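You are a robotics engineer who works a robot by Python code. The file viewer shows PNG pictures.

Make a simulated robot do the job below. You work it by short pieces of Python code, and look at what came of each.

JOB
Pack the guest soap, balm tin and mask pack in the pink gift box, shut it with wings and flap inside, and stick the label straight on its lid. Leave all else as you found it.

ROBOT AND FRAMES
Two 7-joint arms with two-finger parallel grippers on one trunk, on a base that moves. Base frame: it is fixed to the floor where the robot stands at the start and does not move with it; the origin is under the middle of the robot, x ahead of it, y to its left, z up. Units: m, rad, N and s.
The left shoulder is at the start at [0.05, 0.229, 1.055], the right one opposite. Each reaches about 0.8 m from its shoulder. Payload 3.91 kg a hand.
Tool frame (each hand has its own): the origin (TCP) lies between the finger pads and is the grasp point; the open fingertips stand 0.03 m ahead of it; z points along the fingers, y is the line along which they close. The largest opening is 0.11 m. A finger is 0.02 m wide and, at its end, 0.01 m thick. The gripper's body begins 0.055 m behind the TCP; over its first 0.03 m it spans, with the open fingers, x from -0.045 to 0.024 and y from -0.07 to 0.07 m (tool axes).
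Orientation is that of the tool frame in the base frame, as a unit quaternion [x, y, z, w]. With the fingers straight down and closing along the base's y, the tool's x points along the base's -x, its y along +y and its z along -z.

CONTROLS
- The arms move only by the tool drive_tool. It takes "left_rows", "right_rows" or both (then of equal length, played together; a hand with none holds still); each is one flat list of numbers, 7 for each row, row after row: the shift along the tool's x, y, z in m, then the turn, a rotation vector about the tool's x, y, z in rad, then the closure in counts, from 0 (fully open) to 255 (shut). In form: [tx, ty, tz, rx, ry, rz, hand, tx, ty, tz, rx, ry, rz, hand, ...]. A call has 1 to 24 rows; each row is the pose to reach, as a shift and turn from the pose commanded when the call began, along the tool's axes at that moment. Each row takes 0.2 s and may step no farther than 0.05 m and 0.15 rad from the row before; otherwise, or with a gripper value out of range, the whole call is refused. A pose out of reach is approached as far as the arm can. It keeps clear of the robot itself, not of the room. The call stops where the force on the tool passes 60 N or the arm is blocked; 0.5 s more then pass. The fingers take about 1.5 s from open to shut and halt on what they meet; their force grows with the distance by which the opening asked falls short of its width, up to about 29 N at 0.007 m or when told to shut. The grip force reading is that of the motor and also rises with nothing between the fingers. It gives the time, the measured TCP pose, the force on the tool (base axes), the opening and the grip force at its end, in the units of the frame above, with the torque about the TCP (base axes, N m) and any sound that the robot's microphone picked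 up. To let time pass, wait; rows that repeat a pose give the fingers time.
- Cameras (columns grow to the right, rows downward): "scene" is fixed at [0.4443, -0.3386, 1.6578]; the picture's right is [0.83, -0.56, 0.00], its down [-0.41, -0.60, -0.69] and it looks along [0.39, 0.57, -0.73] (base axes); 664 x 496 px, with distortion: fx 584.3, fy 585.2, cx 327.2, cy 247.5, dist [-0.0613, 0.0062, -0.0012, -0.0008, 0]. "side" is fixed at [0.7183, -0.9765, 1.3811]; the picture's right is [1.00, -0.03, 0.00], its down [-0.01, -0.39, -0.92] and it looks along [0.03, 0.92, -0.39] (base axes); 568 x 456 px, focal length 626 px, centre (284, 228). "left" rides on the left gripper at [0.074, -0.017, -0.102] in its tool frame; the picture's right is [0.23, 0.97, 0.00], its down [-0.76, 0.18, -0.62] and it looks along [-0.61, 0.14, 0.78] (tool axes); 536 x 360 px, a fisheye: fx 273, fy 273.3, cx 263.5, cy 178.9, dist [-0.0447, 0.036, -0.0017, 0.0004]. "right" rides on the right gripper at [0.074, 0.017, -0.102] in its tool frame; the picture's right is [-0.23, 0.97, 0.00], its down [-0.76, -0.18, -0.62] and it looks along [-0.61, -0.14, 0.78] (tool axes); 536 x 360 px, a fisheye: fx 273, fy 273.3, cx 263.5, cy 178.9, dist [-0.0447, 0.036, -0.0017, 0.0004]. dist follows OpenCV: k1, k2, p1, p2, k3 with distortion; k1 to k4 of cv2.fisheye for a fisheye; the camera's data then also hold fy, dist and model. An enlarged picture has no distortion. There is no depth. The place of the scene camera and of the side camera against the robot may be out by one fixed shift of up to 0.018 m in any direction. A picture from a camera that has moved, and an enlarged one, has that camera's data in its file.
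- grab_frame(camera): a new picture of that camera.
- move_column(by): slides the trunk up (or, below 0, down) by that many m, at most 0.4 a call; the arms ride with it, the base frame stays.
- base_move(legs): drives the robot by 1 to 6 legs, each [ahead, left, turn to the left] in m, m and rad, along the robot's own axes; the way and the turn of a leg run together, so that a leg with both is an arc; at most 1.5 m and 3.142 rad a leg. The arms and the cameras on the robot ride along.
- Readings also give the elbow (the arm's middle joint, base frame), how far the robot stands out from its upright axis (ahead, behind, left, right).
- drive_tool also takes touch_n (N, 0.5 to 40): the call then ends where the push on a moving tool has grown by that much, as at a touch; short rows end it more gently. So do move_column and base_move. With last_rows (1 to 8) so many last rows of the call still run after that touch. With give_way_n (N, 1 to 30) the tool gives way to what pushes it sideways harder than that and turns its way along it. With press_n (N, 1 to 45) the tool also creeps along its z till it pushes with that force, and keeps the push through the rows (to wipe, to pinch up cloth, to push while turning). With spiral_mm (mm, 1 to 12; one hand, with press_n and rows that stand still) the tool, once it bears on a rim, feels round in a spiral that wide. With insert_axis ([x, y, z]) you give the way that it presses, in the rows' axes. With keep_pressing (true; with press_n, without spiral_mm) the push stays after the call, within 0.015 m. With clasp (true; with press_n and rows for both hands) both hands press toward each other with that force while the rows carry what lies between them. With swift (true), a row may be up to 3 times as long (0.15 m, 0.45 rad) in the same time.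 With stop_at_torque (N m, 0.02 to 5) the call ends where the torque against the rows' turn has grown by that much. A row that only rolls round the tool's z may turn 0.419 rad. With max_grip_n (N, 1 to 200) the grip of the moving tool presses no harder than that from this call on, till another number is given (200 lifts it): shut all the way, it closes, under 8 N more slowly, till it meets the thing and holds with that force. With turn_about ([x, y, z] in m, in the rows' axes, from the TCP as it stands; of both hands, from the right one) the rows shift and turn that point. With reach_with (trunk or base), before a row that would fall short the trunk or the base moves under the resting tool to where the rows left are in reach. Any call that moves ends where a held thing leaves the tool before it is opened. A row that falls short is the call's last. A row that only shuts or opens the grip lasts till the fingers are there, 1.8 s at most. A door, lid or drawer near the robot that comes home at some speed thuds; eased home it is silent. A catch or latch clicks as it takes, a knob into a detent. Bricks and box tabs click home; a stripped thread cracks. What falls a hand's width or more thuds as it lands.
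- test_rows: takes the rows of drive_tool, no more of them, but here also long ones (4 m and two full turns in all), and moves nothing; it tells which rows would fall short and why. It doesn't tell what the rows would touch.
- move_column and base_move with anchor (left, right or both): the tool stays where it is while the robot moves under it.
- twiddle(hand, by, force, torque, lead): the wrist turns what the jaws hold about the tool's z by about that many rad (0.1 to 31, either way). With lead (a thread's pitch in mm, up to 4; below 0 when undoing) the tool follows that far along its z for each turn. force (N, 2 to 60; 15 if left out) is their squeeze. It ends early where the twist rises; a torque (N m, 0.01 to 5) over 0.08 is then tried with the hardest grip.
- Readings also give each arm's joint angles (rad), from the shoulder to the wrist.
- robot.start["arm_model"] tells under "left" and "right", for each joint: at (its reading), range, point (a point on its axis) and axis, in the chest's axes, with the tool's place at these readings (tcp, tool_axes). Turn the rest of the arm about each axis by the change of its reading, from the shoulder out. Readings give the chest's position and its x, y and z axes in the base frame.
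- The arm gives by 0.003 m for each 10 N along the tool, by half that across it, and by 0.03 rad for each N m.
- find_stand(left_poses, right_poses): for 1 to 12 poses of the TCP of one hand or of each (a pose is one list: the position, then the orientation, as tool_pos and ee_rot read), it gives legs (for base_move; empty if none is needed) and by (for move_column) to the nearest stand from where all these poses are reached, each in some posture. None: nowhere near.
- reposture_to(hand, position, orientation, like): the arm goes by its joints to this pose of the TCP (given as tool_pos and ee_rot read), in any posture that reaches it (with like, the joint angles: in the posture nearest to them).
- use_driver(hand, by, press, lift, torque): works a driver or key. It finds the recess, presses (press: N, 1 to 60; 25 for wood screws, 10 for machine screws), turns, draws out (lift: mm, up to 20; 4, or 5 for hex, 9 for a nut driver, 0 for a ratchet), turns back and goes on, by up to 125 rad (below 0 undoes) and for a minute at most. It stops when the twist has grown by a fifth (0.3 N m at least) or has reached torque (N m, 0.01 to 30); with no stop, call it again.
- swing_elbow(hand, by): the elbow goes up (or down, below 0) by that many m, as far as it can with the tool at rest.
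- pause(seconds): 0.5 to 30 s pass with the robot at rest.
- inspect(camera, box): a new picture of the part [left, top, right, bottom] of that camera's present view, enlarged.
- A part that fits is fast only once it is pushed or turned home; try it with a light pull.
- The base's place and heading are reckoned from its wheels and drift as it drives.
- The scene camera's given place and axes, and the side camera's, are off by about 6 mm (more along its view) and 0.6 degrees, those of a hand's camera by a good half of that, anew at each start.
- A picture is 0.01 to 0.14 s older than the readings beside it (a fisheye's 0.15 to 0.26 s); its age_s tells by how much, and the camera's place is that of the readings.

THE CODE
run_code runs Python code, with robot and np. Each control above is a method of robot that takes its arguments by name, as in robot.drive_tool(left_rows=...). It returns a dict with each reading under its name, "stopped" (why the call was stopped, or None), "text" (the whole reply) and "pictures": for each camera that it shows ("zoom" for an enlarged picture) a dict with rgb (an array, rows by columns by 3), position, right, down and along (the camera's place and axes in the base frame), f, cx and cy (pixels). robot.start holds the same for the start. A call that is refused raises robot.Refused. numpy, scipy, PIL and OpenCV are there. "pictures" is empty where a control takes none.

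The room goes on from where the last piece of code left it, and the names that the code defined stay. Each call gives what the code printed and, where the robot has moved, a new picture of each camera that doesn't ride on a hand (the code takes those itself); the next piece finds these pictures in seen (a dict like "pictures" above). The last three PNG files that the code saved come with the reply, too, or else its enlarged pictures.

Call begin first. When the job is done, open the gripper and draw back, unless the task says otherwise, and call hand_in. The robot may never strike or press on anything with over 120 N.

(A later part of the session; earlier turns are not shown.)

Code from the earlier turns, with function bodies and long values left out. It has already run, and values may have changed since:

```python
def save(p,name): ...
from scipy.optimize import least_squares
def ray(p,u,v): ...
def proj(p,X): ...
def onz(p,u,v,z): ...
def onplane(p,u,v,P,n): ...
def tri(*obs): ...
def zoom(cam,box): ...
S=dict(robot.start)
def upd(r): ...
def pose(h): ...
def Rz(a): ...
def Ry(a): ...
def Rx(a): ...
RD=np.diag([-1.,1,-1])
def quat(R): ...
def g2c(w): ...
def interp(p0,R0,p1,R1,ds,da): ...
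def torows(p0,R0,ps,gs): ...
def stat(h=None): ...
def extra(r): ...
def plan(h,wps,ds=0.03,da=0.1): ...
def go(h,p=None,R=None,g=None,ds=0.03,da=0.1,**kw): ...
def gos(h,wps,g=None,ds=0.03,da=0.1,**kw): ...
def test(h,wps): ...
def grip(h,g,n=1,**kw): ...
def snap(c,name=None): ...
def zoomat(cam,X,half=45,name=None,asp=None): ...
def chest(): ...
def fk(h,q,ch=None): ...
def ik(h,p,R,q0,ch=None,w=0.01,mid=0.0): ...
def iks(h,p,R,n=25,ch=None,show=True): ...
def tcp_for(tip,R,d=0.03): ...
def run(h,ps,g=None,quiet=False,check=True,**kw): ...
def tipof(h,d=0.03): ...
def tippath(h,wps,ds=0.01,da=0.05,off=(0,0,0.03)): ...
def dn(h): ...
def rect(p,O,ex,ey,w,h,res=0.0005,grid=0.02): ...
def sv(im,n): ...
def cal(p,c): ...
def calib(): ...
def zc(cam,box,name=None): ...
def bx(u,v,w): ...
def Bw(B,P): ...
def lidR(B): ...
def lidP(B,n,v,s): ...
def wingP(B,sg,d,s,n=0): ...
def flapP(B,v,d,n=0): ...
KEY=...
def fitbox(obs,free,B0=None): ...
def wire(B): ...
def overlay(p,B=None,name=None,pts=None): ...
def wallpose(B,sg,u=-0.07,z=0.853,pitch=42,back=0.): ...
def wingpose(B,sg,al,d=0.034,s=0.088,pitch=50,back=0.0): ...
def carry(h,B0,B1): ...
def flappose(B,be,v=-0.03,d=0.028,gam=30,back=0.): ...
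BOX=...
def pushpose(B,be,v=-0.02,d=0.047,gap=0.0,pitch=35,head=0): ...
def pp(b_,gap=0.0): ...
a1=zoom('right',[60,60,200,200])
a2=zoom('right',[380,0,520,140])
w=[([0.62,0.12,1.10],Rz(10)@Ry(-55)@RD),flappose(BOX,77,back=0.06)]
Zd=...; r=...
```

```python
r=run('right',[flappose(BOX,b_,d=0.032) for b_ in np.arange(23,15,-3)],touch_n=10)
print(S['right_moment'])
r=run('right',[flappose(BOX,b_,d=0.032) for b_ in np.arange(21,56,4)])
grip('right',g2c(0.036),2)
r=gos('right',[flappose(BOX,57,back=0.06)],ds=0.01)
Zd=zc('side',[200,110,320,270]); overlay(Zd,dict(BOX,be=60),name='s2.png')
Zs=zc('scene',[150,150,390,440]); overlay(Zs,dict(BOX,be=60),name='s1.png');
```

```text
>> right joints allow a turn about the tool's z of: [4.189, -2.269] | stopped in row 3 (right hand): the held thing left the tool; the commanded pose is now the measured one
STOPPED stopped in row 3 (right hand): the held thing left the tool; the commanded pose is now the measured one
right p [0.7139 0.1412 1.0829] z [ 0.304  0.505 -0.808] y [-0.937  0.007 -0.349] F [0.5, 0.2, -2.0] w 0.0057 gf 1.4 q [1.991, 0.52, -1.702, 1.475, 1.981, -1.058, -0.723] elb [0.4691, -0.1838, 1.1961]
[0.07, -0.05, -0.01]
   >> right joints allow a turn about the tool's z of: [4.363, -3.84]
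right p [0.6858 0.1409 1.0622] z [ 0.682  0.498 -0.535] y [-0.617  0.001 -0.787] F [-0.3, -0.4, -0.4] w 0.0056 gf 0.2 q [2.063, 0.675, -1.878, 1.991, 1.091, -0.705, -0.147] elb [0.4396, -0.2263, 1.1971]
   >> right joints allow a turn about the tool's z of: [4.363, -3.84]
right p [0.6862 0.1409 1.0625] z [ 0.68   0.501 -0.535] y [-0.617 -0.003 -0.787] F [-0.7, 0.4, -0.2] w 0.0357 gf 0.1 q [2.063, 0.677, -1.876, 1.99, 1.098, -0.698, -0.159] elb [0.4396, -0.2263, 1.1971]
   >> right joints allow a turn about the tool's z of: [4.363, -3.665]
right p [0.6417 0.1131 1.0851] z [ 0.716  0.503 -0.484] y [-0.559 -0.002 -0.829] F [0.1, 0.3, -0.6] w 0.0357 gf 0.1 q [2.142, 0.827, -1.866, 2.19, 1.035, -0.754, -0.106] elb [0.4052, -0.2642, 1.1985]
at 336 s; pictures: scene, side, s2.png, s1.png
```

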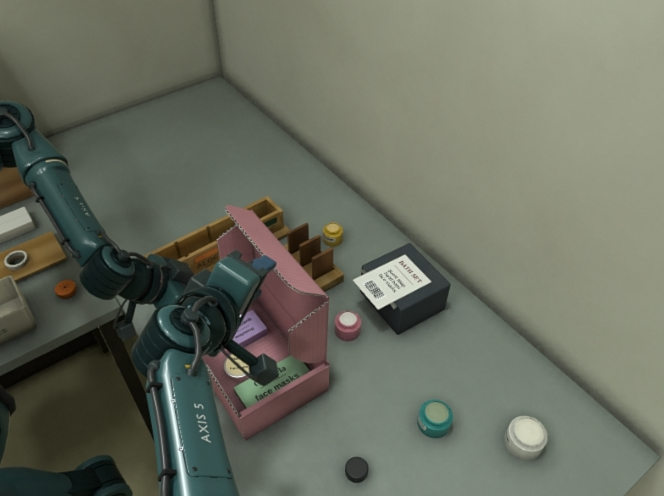

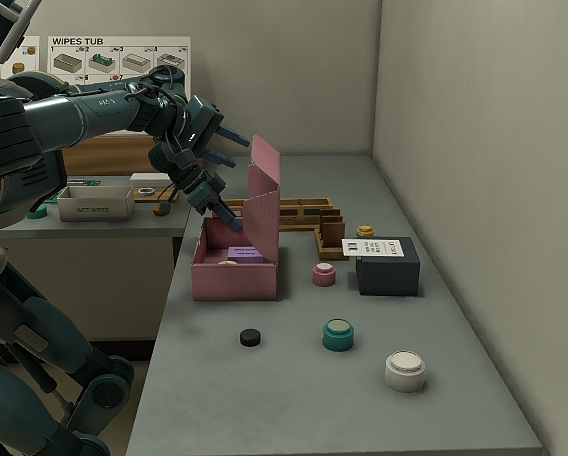

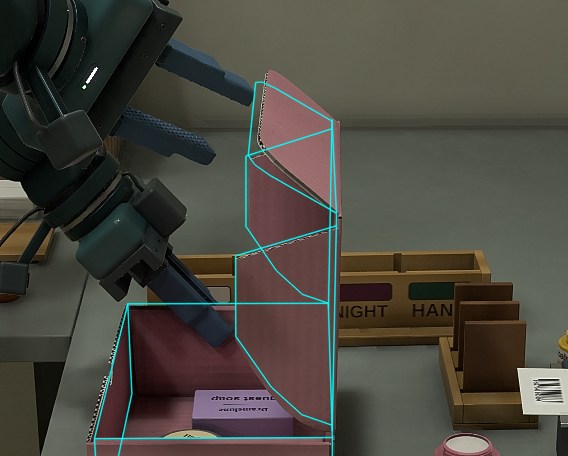

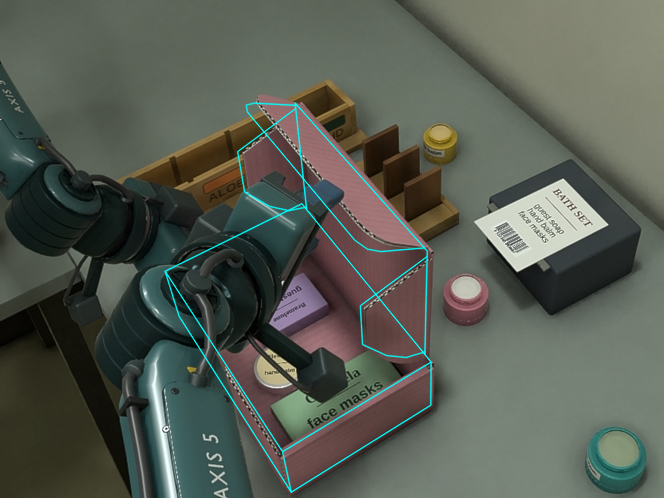

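```python
BOX=fitbox([(Zd,'Rroot',340,216),(Zd,'fR',260,136),(Zd,'fL',268,71),(Zd,'Rtip',236,258),(Zd,'Lroot',336,123),(Zd,'FRt',86,444),(Zd,'FLt',124,306),(Zd,'BRt',332,444),(Zs,'BRt',432,366),(Zs,'Rtip',362,306),(Zs,'Ltip',238,151),(Zs,'fL',259,97),(Zs,'FLt',165,272)],['x','y','yaw','phi','be','aL','aR'],dict(BOX,be=50))
grip('left',g2c(0.036),2)
RL=Rz(-35)@Ry(-50)@RD
r=gos('left',[wallpose(BOX,1,u=-0.078,back=0.07),(tcp_for(Bw(BOX,[-0.11,0.165,0.06]),RL),RL)],ds=0.02)
grip('left',255,1,max_grip_n=20)
def closepose(B,phi,be,gap=0.,v=0.0,d0=0.048):
    tot=phi+be; pitch=10+35*np.clip((tot-49)/121,0,1.1); rel=pitch-(tot-90)
    d=d0-0.009*np.radians(51-rel)
    c=flapP(dict(B,phi=phi,be=be),v,d,-(0.0015+0.009+gap)); R=Rz(B['yaw'])@Ry(-pitch)@RD
    return c-R[:,2]*0.021,R
path=[(BOX['phi'],BOX['be']),(5,62),(12,72),(25,82),(35,86),(48,90),(60,102),(66,105),(72,103)]
w=[([0.65,0.15,1.14],Rz(0)@Ry(-30)@RD),closepose(BOX,*path[0],gap=0.025)]
t=test('right',w+[closepose(BOX,*a_) for a_ in path])
if 'every' in t['text']:
    r=gos('right',w,g=255,ds=0.02,da=0.12)
    r=gos('right',[closepose(BOX,*path[0],gap=0.002)],ds=0.006)
Zd=zc('side',[180,100,330,290]); overlay(Zd,name='s2.png'); G2=snap('left'); overlay(G2,name='l1.png');
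```

```text
{'x': 0.7274, 'y': 0.1817, 'yaw': -0.2875, 'phi': -2.0027, 'aL': 85.8823, 'aR': 94.6298, 'be': 48.2412} res mm [[-1.7, 1.0], [2.2, 4.5], [1.8, -2.6], [-0.4, -1.7], [-1.5, -1.3], [2.5, -1.8], [1.1, -0.4], [-2.2, -2.1], [0.0, 0.9], [0.2, 0.6], [0.9, -0.6], [-1.9, 0.5], [0.7, 2.3]]
   >> left joints allow a turn about the tool's z of: [5.236, -2.793]
left p [0.6305 0.3013 0.8742] z [ 0.668 -0.007 -0.744] y [ 0.009  1.    -0.001] F [0.2, 0.4, 0.0] w 0.0361 gf 0.1 q [1.702, 0.665, -1.96, 2.185, 0.71, -1.297, 1.735] elb [0.4668, 0.5881, 1.1085]
   >> left joints allow a turn about the tool's z of: [4.014, -2.269]
left p [0.5988 0.3616 0.9569] z [ 0.628 -0.436 -0.645] y [ 0.571  0.821 -0.   ] F [0.0, 0.4, -0.4] w 0.0361 gf 0.0 q [1.913, 1.251, -1.969, 2.361, 1.028, -0.717, 0.77] elb [0.3239, 0.6991, 1.1189]
   >> left joints allow a turn about the tool's z of: [4.014, -2.269]
left p [0.5988 0.3616 0.9569] z [ 0.628 -0.436 -0.645] y [ 0.571  0.821 -0.   ] F [1.0, -0.8, -0.2] w 0.0001 gf 20.5 q [1.913, 1.251, -1.969, 2.361, 1.03, -0.717, 0.77] elb [0.3239, 0.6991, 1.1189]
every row is in reach
   >> right joints allow a turn about the tool's z of: [2.094, -3.84]
right p [0.7216 0.1793 1.1044] z [ 0.179  0.002 -0.984] y [0.004 1.    0.002] F [-0.2, -0.3, 0.1] w 0.0 gf 1.0 q [2.009, 0.031, -1.632, 0.915, 1.812, -1.688, 0.895] elb [0.4958, -0.0385, 1.2166]
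   >> right joints allow a turn about the tool's z of: [2.094, -4.014]
right p [0.7018 0.1838 1.0908] z [ 0.171 -0.003 -0.985] y [ 0.008  1.    -0.001] F [-0.8, 0.1, 1.2] w 0.0 gf 1.2 q [2.0, 0.079, -1.625, 1.059, 1.81, -1.67, 0.991] elb [0.499, -0.053, 1.2099]
at 347 s; pictures: scene, side, s2.png, l1.png
```

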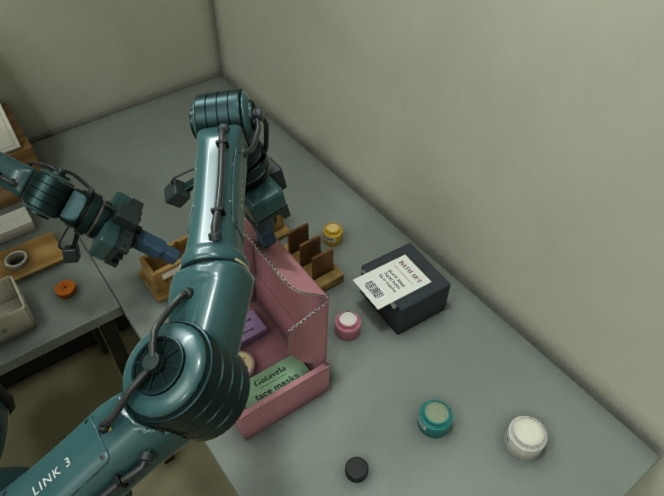

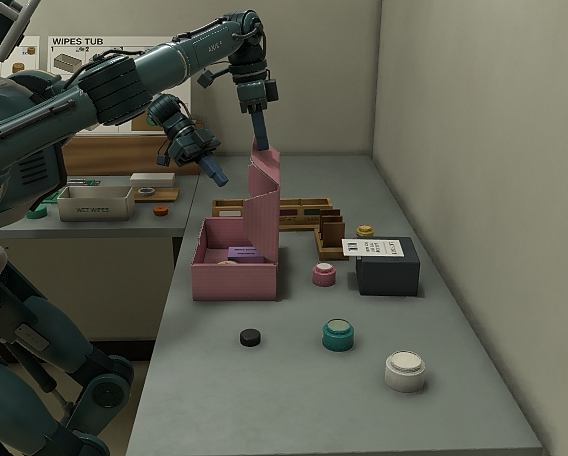

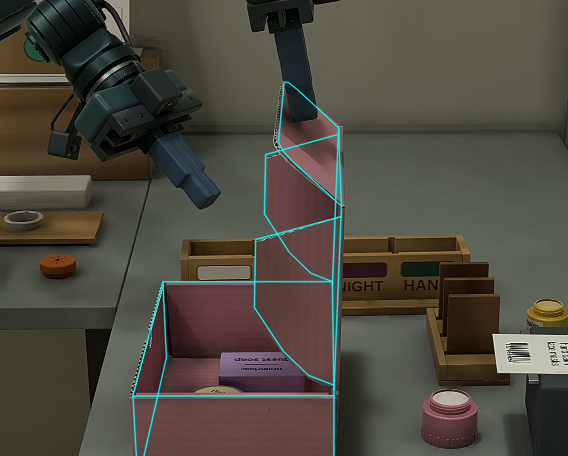

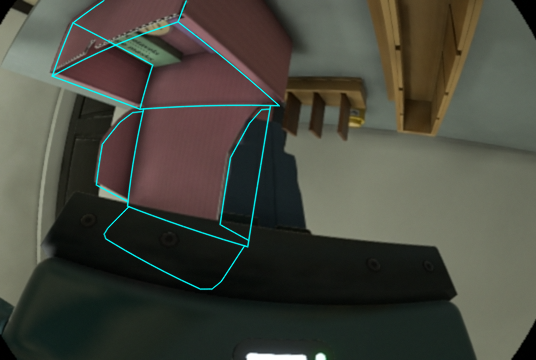

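```python
BOX.update(y=0.185,aL=90,aR=93,x=0.728)
CUR=[BOX['phi'],BOX['be']]
def close_to(pts,step=2.0,**kw):
    ps=[];c=np.array(CUR,float);st=[]
    for t_ in pts:
        t_=np.array(t_,float); n=int(max(1,np.ceil(max(abs(t_-c)*[1,0.6])/step)))
        for i in range(1,n+1): st.append(c+(t_-c)*i/n)
        c=t_
    ps=[closepose(BOX,*s_) for s_ in st]
    r=run('right',ps,**kw)
    i=int(np.argmin([np.linalg.norm(p_-pose('right')[0]) for p_,_ in ps])); CUR[:]=list(st[i]); print('nominal',np.round(CUR,1))
    BOX.update(phi=CUR[0],be=CUR[1]); return r
r=close_to([(5,62),(12,72),(23,81)],touch_n=9)
Zd=zc('side',[180,140,300,290]); overlay(Zd,name='s2.png'); G2=snap('left','l1.png'); G1=snap('right','r1.png')
```

```text
>> right joints allow a turn about the tool's z of: [1.396, -4.538]
right p [0.6161 0.1845 1.0346] z [ 0.436 -0.005 -0.9  ] y [ 0.007  1.    -0.003] F [0.1, 0.7, 2.1] w 0.0 gf 1.5 q [2.073, 0.257, -1.724, 1.777, 1.59, -1.429, 1.52] elb [0.4833, -0.1106, 1.229]
nominal [23. 81.]
at 351 s; pictures: scene, side, s2.png, l1.png, r1.png
```

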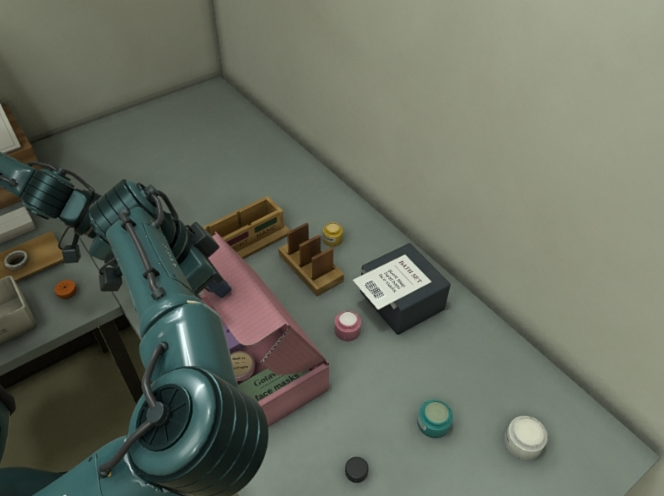

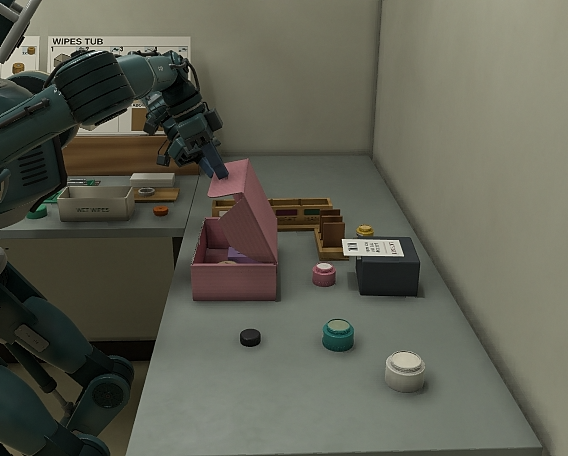

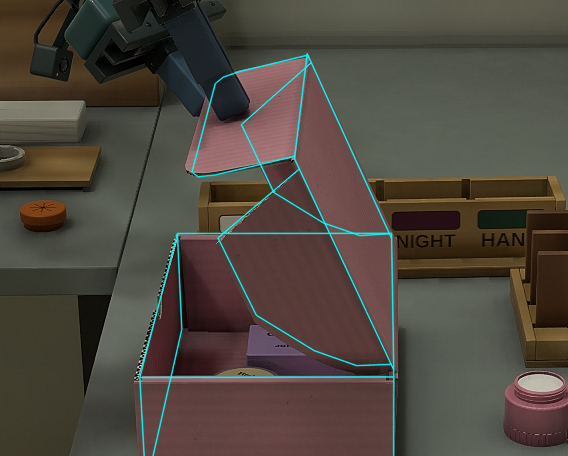

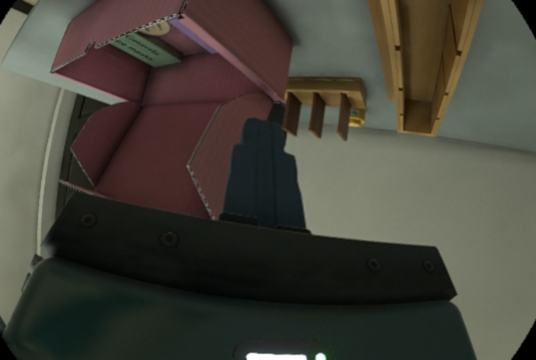

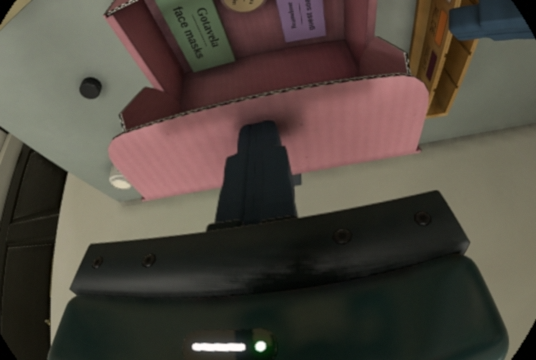

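```python
r=close_to([(40,87)],step=1.5,touch_n=3.5)
a1=zoom('left',[170,20,320,170]); save(a1,'l1.png')
Zd=zc('side',[180,160,300,290]); overlay(Zd,name='s2.png'); G1=snap('right','r1.png')
```

```text
>> right joints allow a turn about the tool's z of: [1.222, -4.712]
right p [0.5831 0.1871 0.9931] z [ 0.539 -0.006 -0.842] y [ 0.007  1.    -0.002] F [-1.0, -0.6, 2.9] w 0.0 gf 1.6 q [2.058, 0.241, -1.787, 1.997, 1.4, -1.398, 1.785] elb [0.4842, -0.1056, 1.223]
nominal [40. 87.]
at 354 s; pictures: scene, side, l1.png, s2.png, r1.png
```

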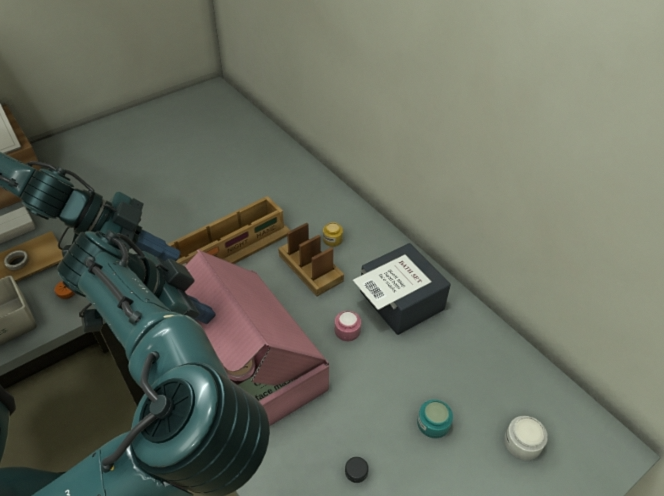

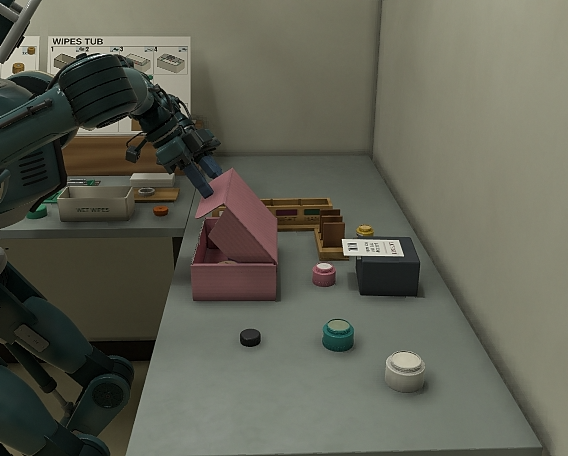

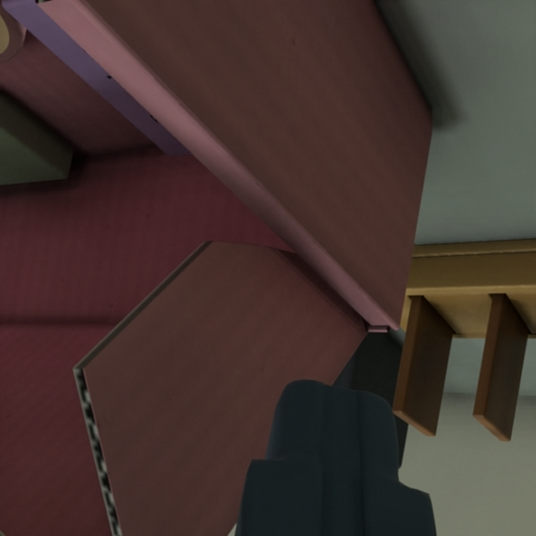

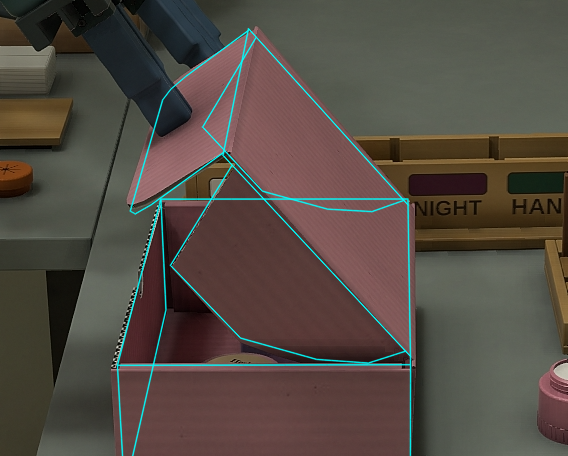

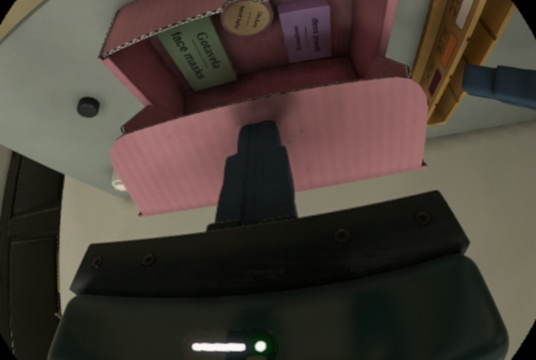

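```python
r=close_to([(50,88)],step=1.25,touch_n=3.5)
a1=zoom('left',[150,0,320,170]); save(a1,'l1.png')
Zd=zc('side',[180,160,300,290]); overlay(Zd,name='s2.png'); G1=snap('right','r1.png')
```

```text
>> right joints allow a turn about the tool's z of: [1.396, -4.887]
right p [0.5691 0.185  0.9698] z [ 0.583  0.    -0.813] y [0.005 1.    0.004] F [-1.7, -0.5, 2.3] w 0.0 gf 1.6 q [2.049, 0.222, -1.838, 2.087, 1.299, -1.386, 1.918] elb [0.4881, -0.0969, 1.219]
nominal [50. 88.]
at 356 s; pictures: scene, side, l1.png, s2.png, r1.png
```

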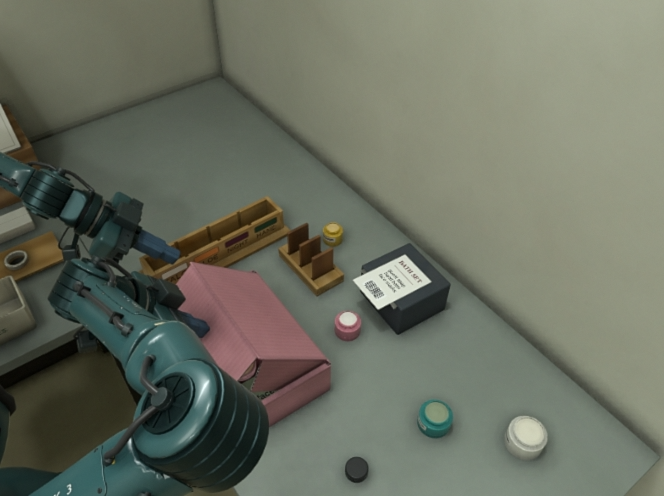

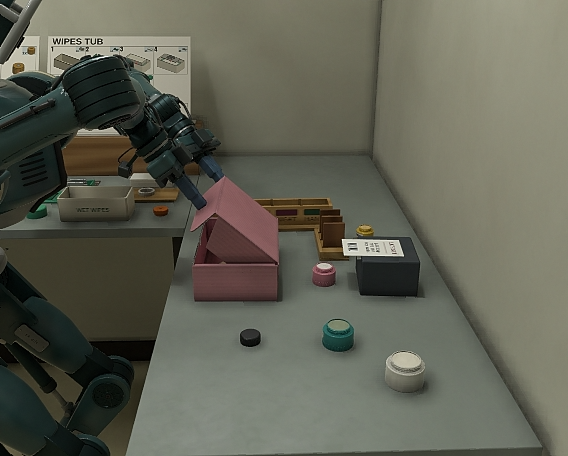

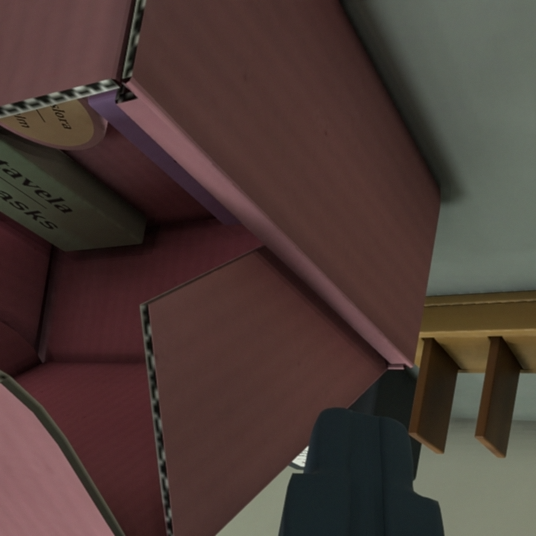

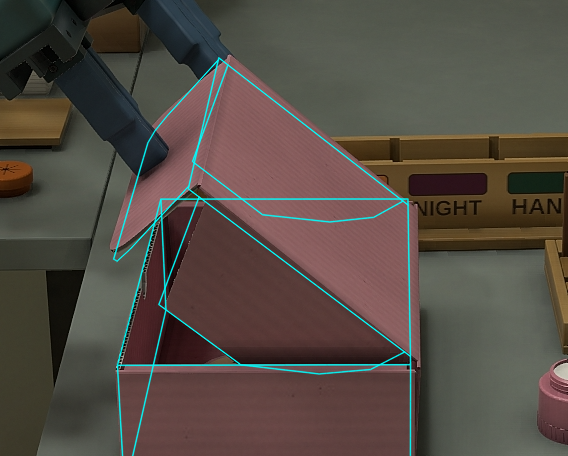

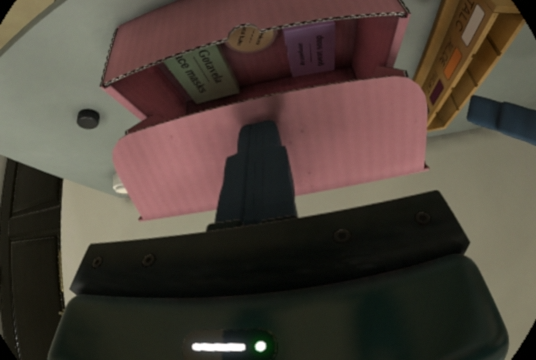

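```python
RV=Rz(0)@RD
w=[([0.64,0.40,1.03],Rz(-20)@Ry(-30)@RD),([0.745,0.33,1.02],Ry(-8)@RD),([0.757,0.187,0.99],RV),([0.757,0.187,0.93],RV)]
t=test('left',w+[([0.757,0.187,0.879],RV),([0.742,0.187,0.879],RV)])
if 'every' in t['text']:
    r=gos('left',w,g=g2c(0.08),ds=0.02)
    r=go('left',[0.755,0.187,0.879],RV,ds=0.008,touch_n=3)
Zd=zc('side',[170,140,320,300]); overlay(Zd,name='s2.png'); G2=snap('left','l1.png')
```

```text
every row is in reach
   >> left joints allow a turn about the tool's z of: [3.665, -2.269]
left p [0.757  0.186  0.9306] z [ 0.006  0.004 -1.   ] y [-0.002  1.     0.004] F [-0.1, 0.0, 0.2] w 0.0803 gf 0.0 q [1.745, -0.079, -1.888, 0.672, 1.932, -1.506, 0.712] elb [0.5152, 0.3676, 1.1338]
   >> left joints allow a turn about the tool's z of: [3.665, -2.269]
left p [0.7549 0.1851 0.8786] z [ 0.004 -0.004 -1.   ] y [ 0.     1.    -0.004] F [0.4, -0.8, -1.1] w 0.0803 gf 0.1 q [1.682, -0.065, -1.948, 0.719, 1.939, -1.405, 0.731] elb [0.5212, 0.3706, 1.1082]
at 364 s; pictures: scene, side, s2.png, l1.png
```

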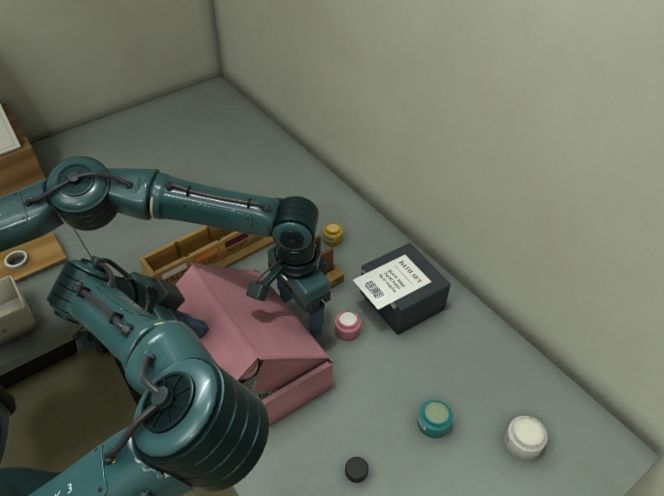

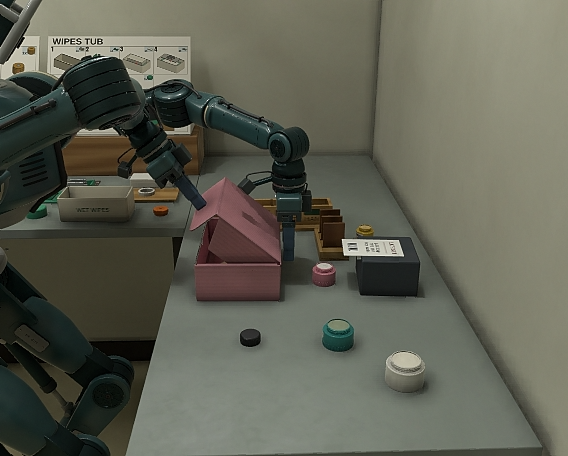

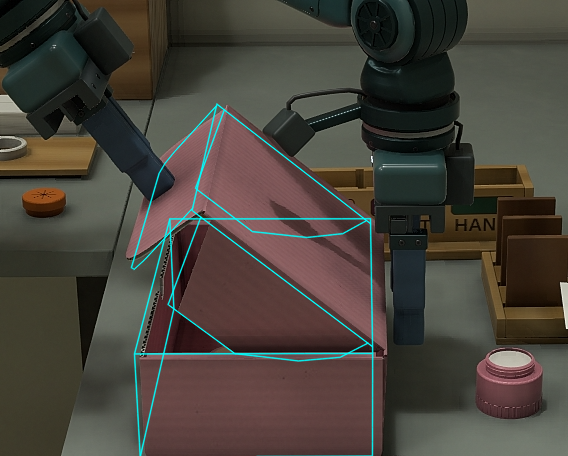

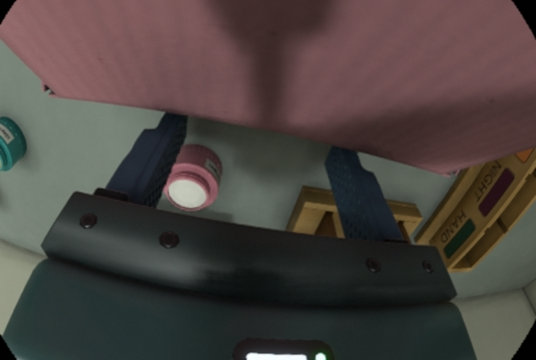

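```python
r=go('left',[0.7425,0.187,0.879],RV,ds=0.002,touch_n=7)
r=close_to([(53,97)],step=1.0,touch_n=5)
stat('left')
Zd=zc('side',[170,170,290,290],'s1.png'); overlay(Zd,name='s2.png'); G1=snap('right','r1.png')
```

```text
>> left joints allow a turn about the tool's z of: [3.665, -2.269]
left p [0.7431 0.1891 0.8784] z [-0.002  0.002 -1.   ] y [-0.004  1.     0.002] F [4.1, -0.3, -0.6] w 0.0804 gf 0.6 q [1.702, -0.021, -1.948, 0.819, 1.93, -1.393, 0.785] elb [0.5217, 0.3855, 1.1164]
   >> right joints allow a turn about the tool's z of: [1.396, -5.061]
right p [0.5688 0.1861 0.9578] z [ 0.633 -0.003 -0.774] y [ 0.003  1.    -0.001] F [-3.0, 1.6, 2.8] w 0.0 gf 1.4 q [2.035, 0.194, -1.878, 2.117, 1.203, -1.398, 1.991] elb [0.4934, -0.0887, 1.2151]
nominal [52.5 95.5]
left p [0.7427 0.1892 0.8785] z [-0.002  0.002 -1.   ] y [-0.004  1.     0.002] F [4.0, -0.3, -0.2] w 0.0804 gf 0.3 q [1.702, -0.021, -1.948, 0.82, 1.93, -1.393, 0.787] elb [0.5217, 0.3855, 1.1164]
at 367 s; pictures: scene, side, s1.png, s2.png, r1.png
```

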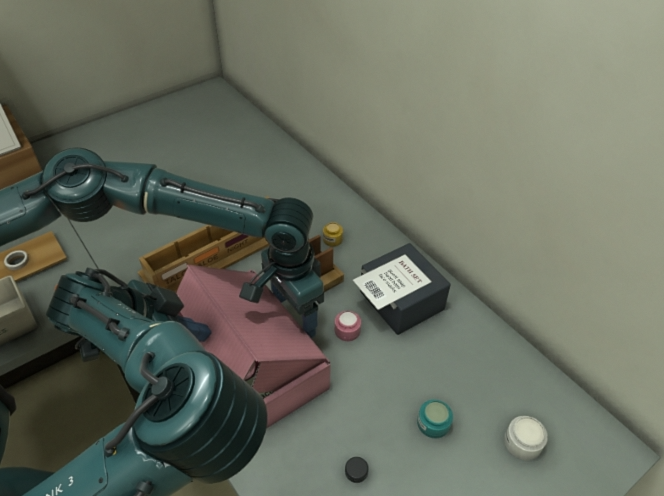

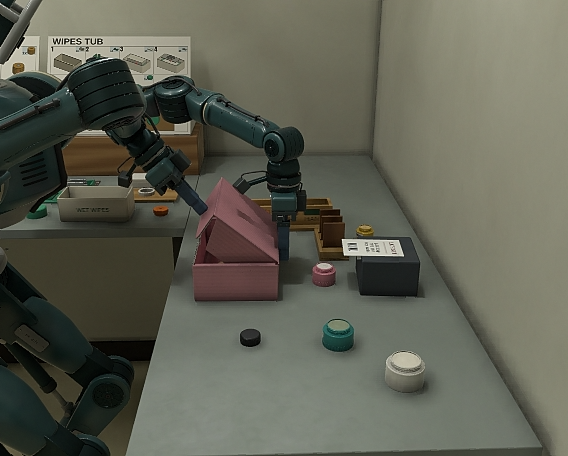

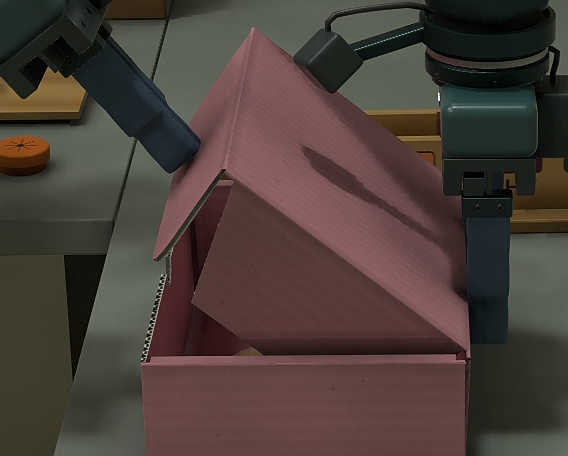

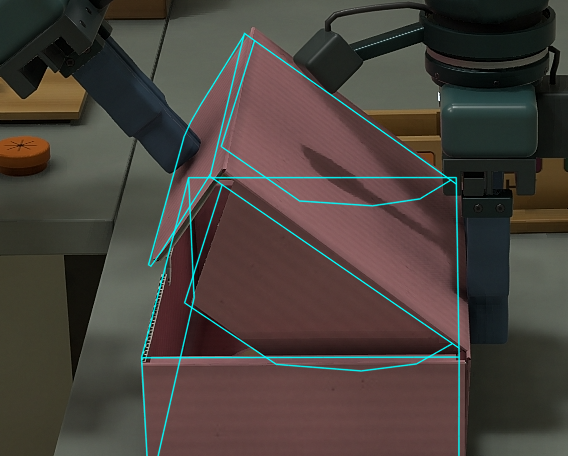

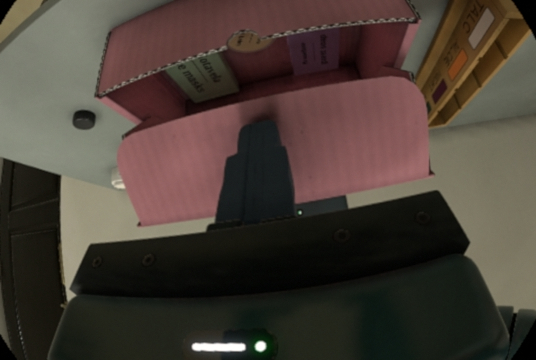

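```python
for k,(u_,v_,w_) in {'FRt':(-0.1575,-0.117,0),'FLt':(-0.1575,0.117,0),'FRb':(-0.1575,-0.117,-0.076),'FLb':(-0.1575,0.117,-0.076)}.items():
    KEY[k]=(lambda u_,v_,w_:(lambda B:Bw(B,[u_,v_,w_])))(u_,v_,w_)
BOX.update(x=0.7315)
BF=fitbox([(Zd,'Rroot',225,173),(Zd,'Lroot',253,30),(Zd,'fR',157,259),(Zd,'Rtip',192,300),(Zd,'FRt',141,362),(Zd,'BRt',467,360)],['x','phi','be'],BOX)
p_,R_=pose('right'); c=p_+R_[:,2]*0.021
def flapcoords(B,X):
    o=flapP(B,0,0); f=(flapP(B,0,1)-o); n=(flapP(B,0,0,1)-o); return (X-o)@f,(X-o)@n
print('ball in flap frame',flapcoords(BF,c),'nominal',flapcoords(dict(BOX,x=0.728),c))
print('tip edge',flapP(BF,0,0.063),'wall',Bw(BF,[-0.155,0,0]))
print([np.round(onplane(Zd,*uv,[0,y_,0],np.array([0,1,0])),4) for uv,y_ in [((225,173),0.08),((157,259),0.09),((141,362),0.07),((467,352),0.08),((147,360),0.07)]])
overlay(Zd,BF,name='s2.png'); overlay(G1,BF,name='r1.png');
```

```text
{'x': 0.7322, 'y': 0.185, 'yaw': -0.2875, 'phi': 51.4989, 'aL': 90, 'aR': 93, 'be': 94.6197} res mm [[-1.6, -0.5], [0.6, -0.4], [-0.6, 0.9], [0.7, -1.0], [0.7, -2.3], [0.1, -1.7]]
ball in flap frame (np.float64(0.042091318517730424), np.float64(-0.012067644447430137)) nominal (np.float64(0.03686996589571575), np.float64(-0.009628794067549476))
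tip edge [0.58045093 0.18576133 0.91745477] wall [0.57717874 0.18577775 0.877     ]
[array([0.6164, 0.08  , 0.9686]), array([0.5809, 0.09  , 0.9196]), array([0.573 , 0.07  , 0.8738]), array([0.7316, 0.08  , 0.8735]), array([0.576 , 0.07  , 0.8749])]
at 367 s; pictures: s2.png, r1.png
```

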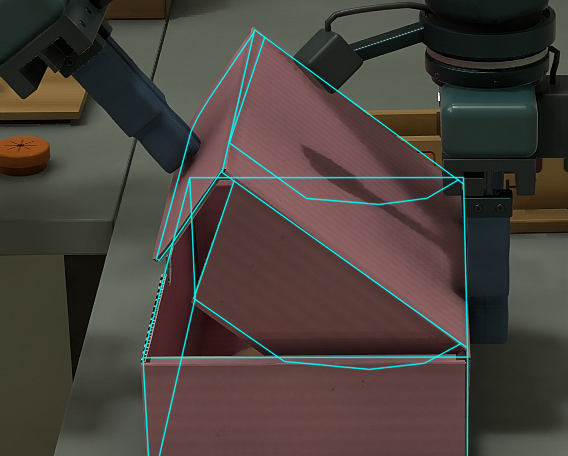

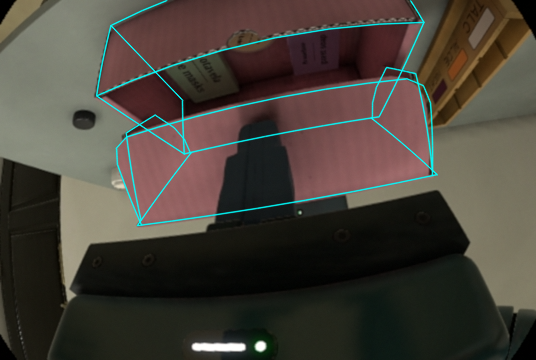

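```python
BOX=dict(BF); tot0=BOX['phi']+BOX['be']; p_,R_=pose('right'); pitch0=np.degrees(np.arctan2(R_[0,2],-R_[2,2])); D0,N0=flapcoords(BOX,p_+R_[:,2]*0.021); V0=0.001
def angles(xt,zt):
    s=least_squares(lambda a_:(flapP(dict(BOX,phi=a_[0],be=a_[1]),0,0.063)[[0,2]]-[xt,zt])*1000,[60,100]); return s.x
def tuckpose(xt,zt):
    ph,be=angles(xt,zt); dt=ph+be-tot0; pitch=pitch0+0.3*dt; d=D0-0.009*np.radians(0.7*dt)
    c=flapP(dict(BOX,phi=ph,be=be),V0,d,N0); R=Rz(BOX['yaw'])@Ry(-pitch)@RD
    return c-R[:,2]*0.021,R
for z_ in (0.91,0.9,0.885,0.877,0.865,0.86): print(z_,np.round(angles(0.582,z_),1),np.round(tuckpose(0.582,z_)[0],4))
r=run('right',[tuckpose(0.582,z_) for z_ in np.arange(0.914,0.8835,-0.003)],touch_n=5)
ph,be=angles(0.582,0.884); B=dict(BOX,phi=ph,be=be)
Zd=zc('side',[175,205,255,285],'s1.png'); overlay(Zd,B,name='s2.png'); G1=snap('right','r1.png')
```

```text
0.91 [53.7 97.7] [0.568  0.1868 0.9505]
0.9 [57.1 99.5] [0.5655 0.1868 0.9405]
0.885 [ 62.7 100.9] [0.5622 0.1869 0.9253]
0.877 [ 65.7 101.1] [0.5606 0.1869 0.9171]
0.865 [ 70.3 100.7] [0.5585 0.1869 0.9046]
0.86 [ 72.2 100.2] [0.5578 0.1869 0.8995]
   >> right joints allow a turn about the tool's z of: [1.396, -4.189]
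right p [0.5623 0.1859 0.9225] z [ 0.702 -0.011 -0.713] y [ 0.015  1.    -0.   ] F [-4.0, 0.5, 2.5] w 0.0 gf 1.1 q [1.979, 0.12, -1.979, 2.169, 1.014, -1.442, 2.176] elb [0.5012, -0.0652, 1.1981]
at 369 s; pictures: scene, side, s1.png, s2.png, r1.png
```

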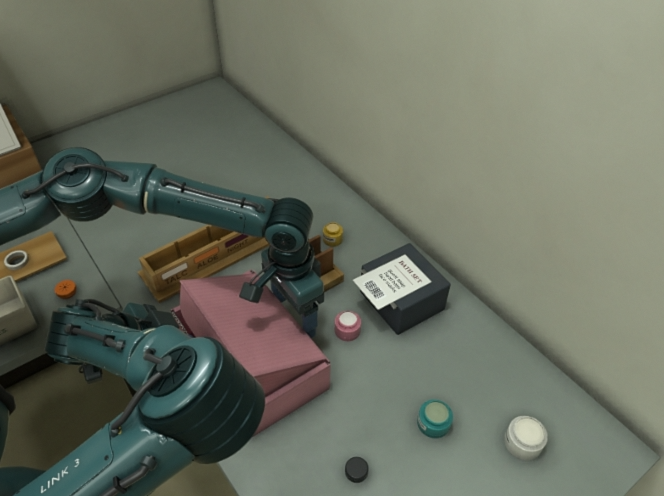

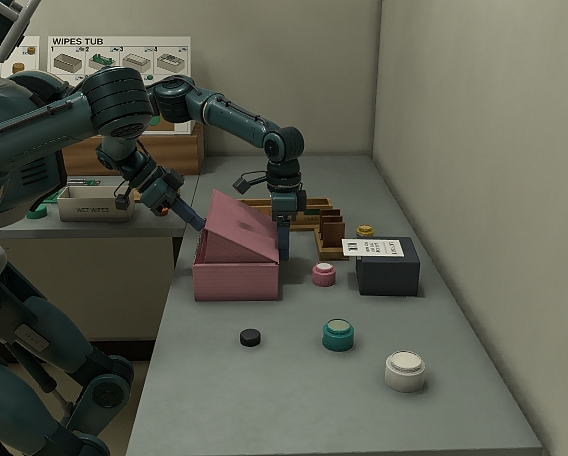

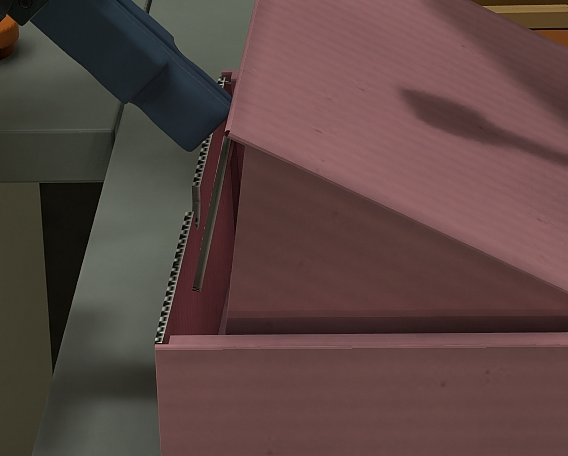

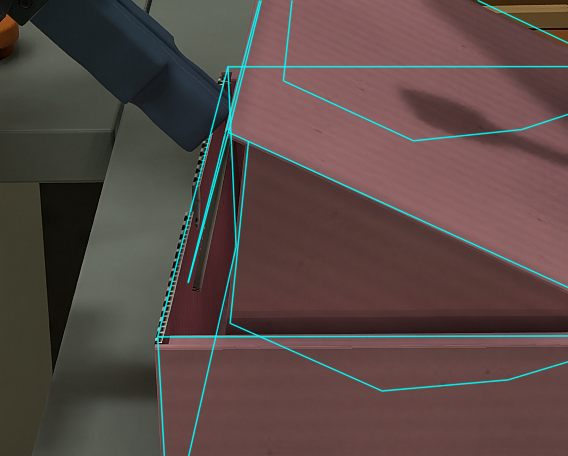

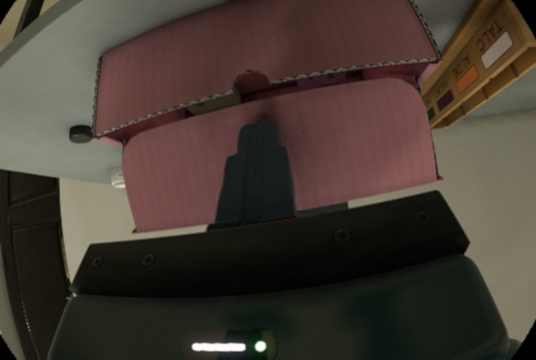

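```python
r=run('right',[tuckpose(0.5805,z_) for z_ in np.arange(0.881,0.8615,-0.002)],touch_n=4)
Zd=zc('side',[175,205,255,285],'s1.png'); G1=snap('right','r1.png')
```

```text
>> right joints allow a turn about the tool's z of: [1.396, -2.967]
right p [0.5563 0.1866 0.9028] z [ 0.724  0.005 -0.689] y [-0.005  1.     0.002] F [-1.7, -0.2, 1.9] w 0.0 gf 1.7 q [1.934, 0.086, -2.026, 2.185, 0.922, -1.464, 2.238] elb [0.5085, -0.0582, 1.1894]
at 372 s; pictures: scene, side, s1.png, r1.png
```

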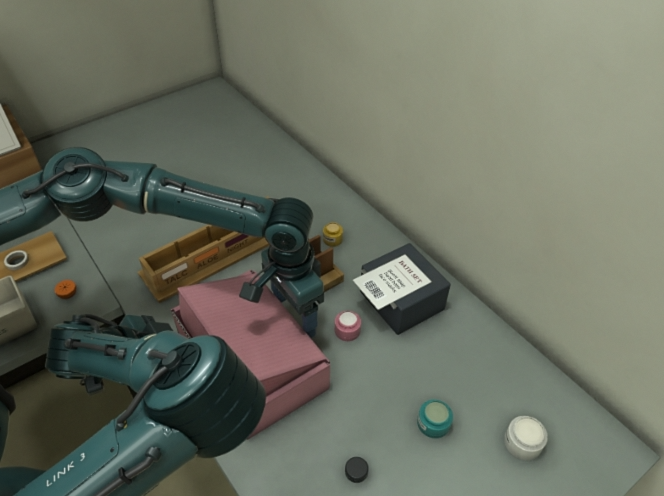

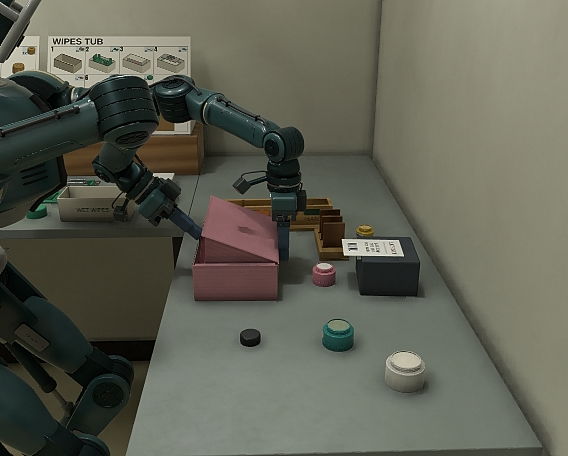

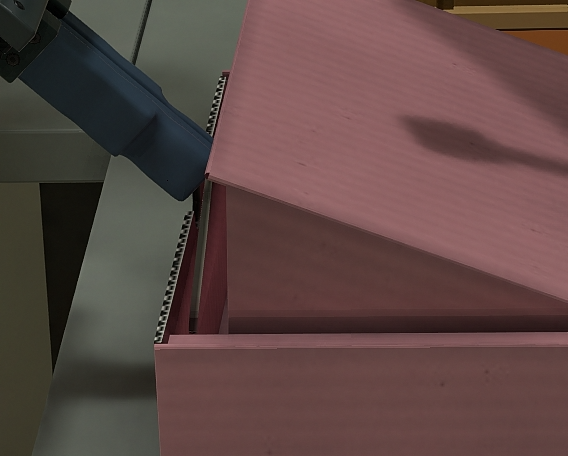

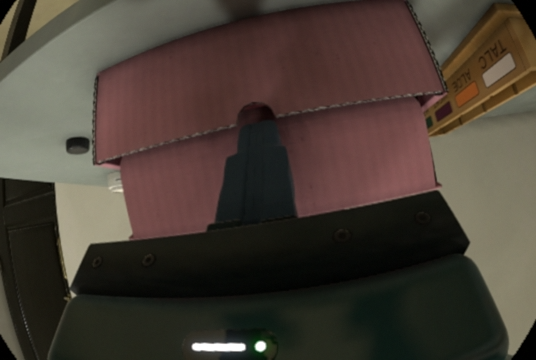

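```python
p_,R_=pose('right')
r=go('right',p_+[-0.010,0,0.001],None,ds=0.003)
Zd=zc('side',[175,205,255,285],'s1.png'); G1=snap('right','r1.png')
```

```text
>> right joints allow a turn about the tool's z of: [1.396, -3.142]
right p [0.5468 0.1866 0.9026] z [ 0.724  0.005 -0.689] y [-0.005  1.     0.002] F [-0.5, -0.1, 0.1] w 0.0 gf 0.9 q [1.932, 0.075, -2.018, 2.208, 0.925, -1.491, 2.262] elb [0.5076, -0.0531, 1.1871]
at 373 s; pictures: scene, side, s1.png, r1.png
```

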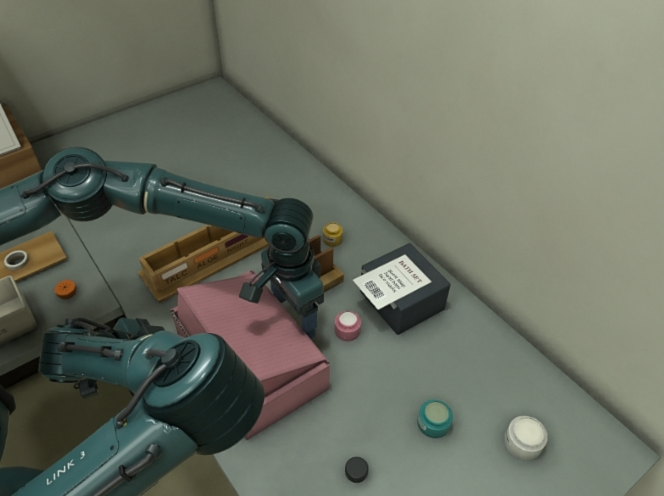

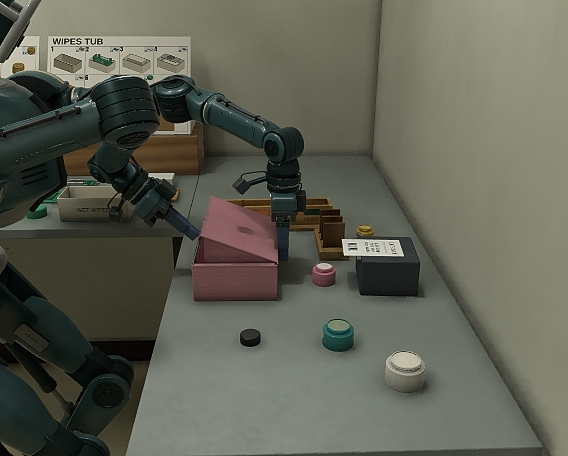

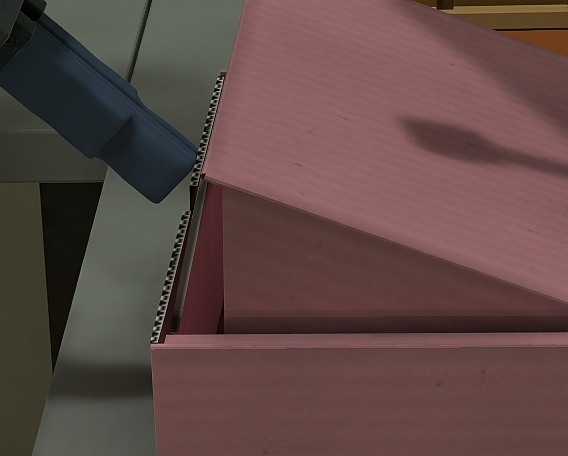

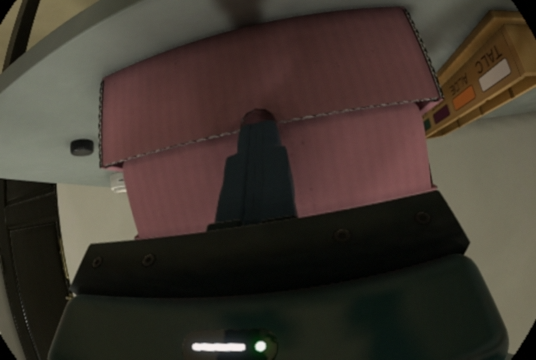

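```python
go('left',pose('left')[0]+[0.006,0,0],None,ds=0.003)
BOX.update(phi=71,be=99,x=0.7312)
def presspose(phi,gap=0.,s=0.128,v=0.0):
    c=lidP(dict(BOX,phi=phi),-(0.0115+gap),v,s); R=Rz(BOX['yaw'])@Ry(-15)@RD
    return c-R[:,2]*0.021,R
p_,R_=pose('right')
r=gos('right',[(p_+[-0.012,0,0.02],R_),(p_+[-0.005,0,0.075],Ry(-35)@RD),presspose(71,0.025),presspose(71,0.004)],ds=0.015)
r=run('right',[presspose(a_) for a_ in np.arange(71,94.1,1.0)],touch_n=10)
print(r['text'])
Zd=zc('side',[175,195,295,315],'s1.png'); G1=snap('right','r1.png')
```

```text
>> left joints allow a turn about the tool's z of: [3.665, -2.269]
left p [0.7476 0.1881 0.8789] z [-0.008  0.002 -1.   ] y [-0.002  1.     0.002] F [-0.8, -0.4, 0.4] w 0.0803 gf 0.0 q [1.686, -0.042, -1.944, 0.77, 1.93, -1.403, 0.757] elb [0.5226, 0.3799, 1.1145]
   >> right joints allow a turn about the tool's z of: [1.396, -3.491]
right p [0.6108 0.1857 0.9568] z [ 0.264 -0.005 -0.965] y [ 0.006  1.    -0.003] F [0.9, -1.1, 0.3] w 0.0 gf 1.7 q [1.897, 0.248, -1.759, 1.745, 1.597, -1.395, 1.496] elb [0.5032, -0.1071, 1.1798]
   >> right joints allow a turn about the tool's z of: [1.396, -4.538] | stopped in row 24 (right hand): the force on the tool changed by as much as was asked; the commanded pose now lies on the row's line, as far along as the tool got
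STOPPED stopped in row 24 (right hand): the force on the tool changed by as much as was asked; the commanded pose now lies on the row's line, as far along as the tool got
right p [0.599  0.1857 0.9031] z [ 0.258 -0.001 -0.966] y [0.008 1.    0.001] F [0.4, 0.0, 1.3] w 0.0 gf 0.9 q [1.826, 0.244, -1.833, 1.808, 1.501, -1.318, 1.581] elb [0.509, -0.1007, 1.1562]
clock: 382.3
left_tool_pos: [0.7475, 0.1882, 0.879]
left_ee_rot: [-0.001, 1.0, 0.001, -0.003]
left_ft_force: [0.4, 0.3, -0.2]
left_moment: [-0.02, -0.01, -0.02]
left_grip_width: 0.0803
left_finger_force: 0.1
left_joint angles: [1.688, -0.042, -1.943, 0.771, 1.93, -1.405, 0.757]
left_elbow: [0.5189, 0.3769, 1.1136]
right_tool_pos: [0.599, 0.1857, 0.9031]
right_ee_rot: [0.004, 0.992, 0.0, 0.13]
right_ft_force: [0.4, 0.0, 1.3]
right_moment: [-0.01, 0.0, 0.02]
right_grip_width: 0.0
right_finger_force: 0.9
right_joint angles: [1.826, 0.244, -1.833, 1.808, 1.501, -1.318, 1.581]
right_elbow: [0.509, -0.1007, 1.1562]
right joints allow a turn about the tool's z of: [1.396, -4.538]
trunk travel left (down, up): [-0.304, 0.199]
robot x, y, heading: [0.1641, 0.1806, 0.003]
stands out: [0.634, 0.295, 0.295, 0.341]
chest position: [0.1631, 0.1801, 1.0848]
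chest axes: [[1.0, 0.0014, 0.0001], [-0.0014, 1.0, 0.0], [-0.0001, 0.0, 1.0]]
stopped in row 24 (right hand): the force on the tool changed by as much as was asked; the commanded pose now lies on the row's line, as far along as the tool got
at 382 s; pictures: scene, side, s1.png, r1.png
```

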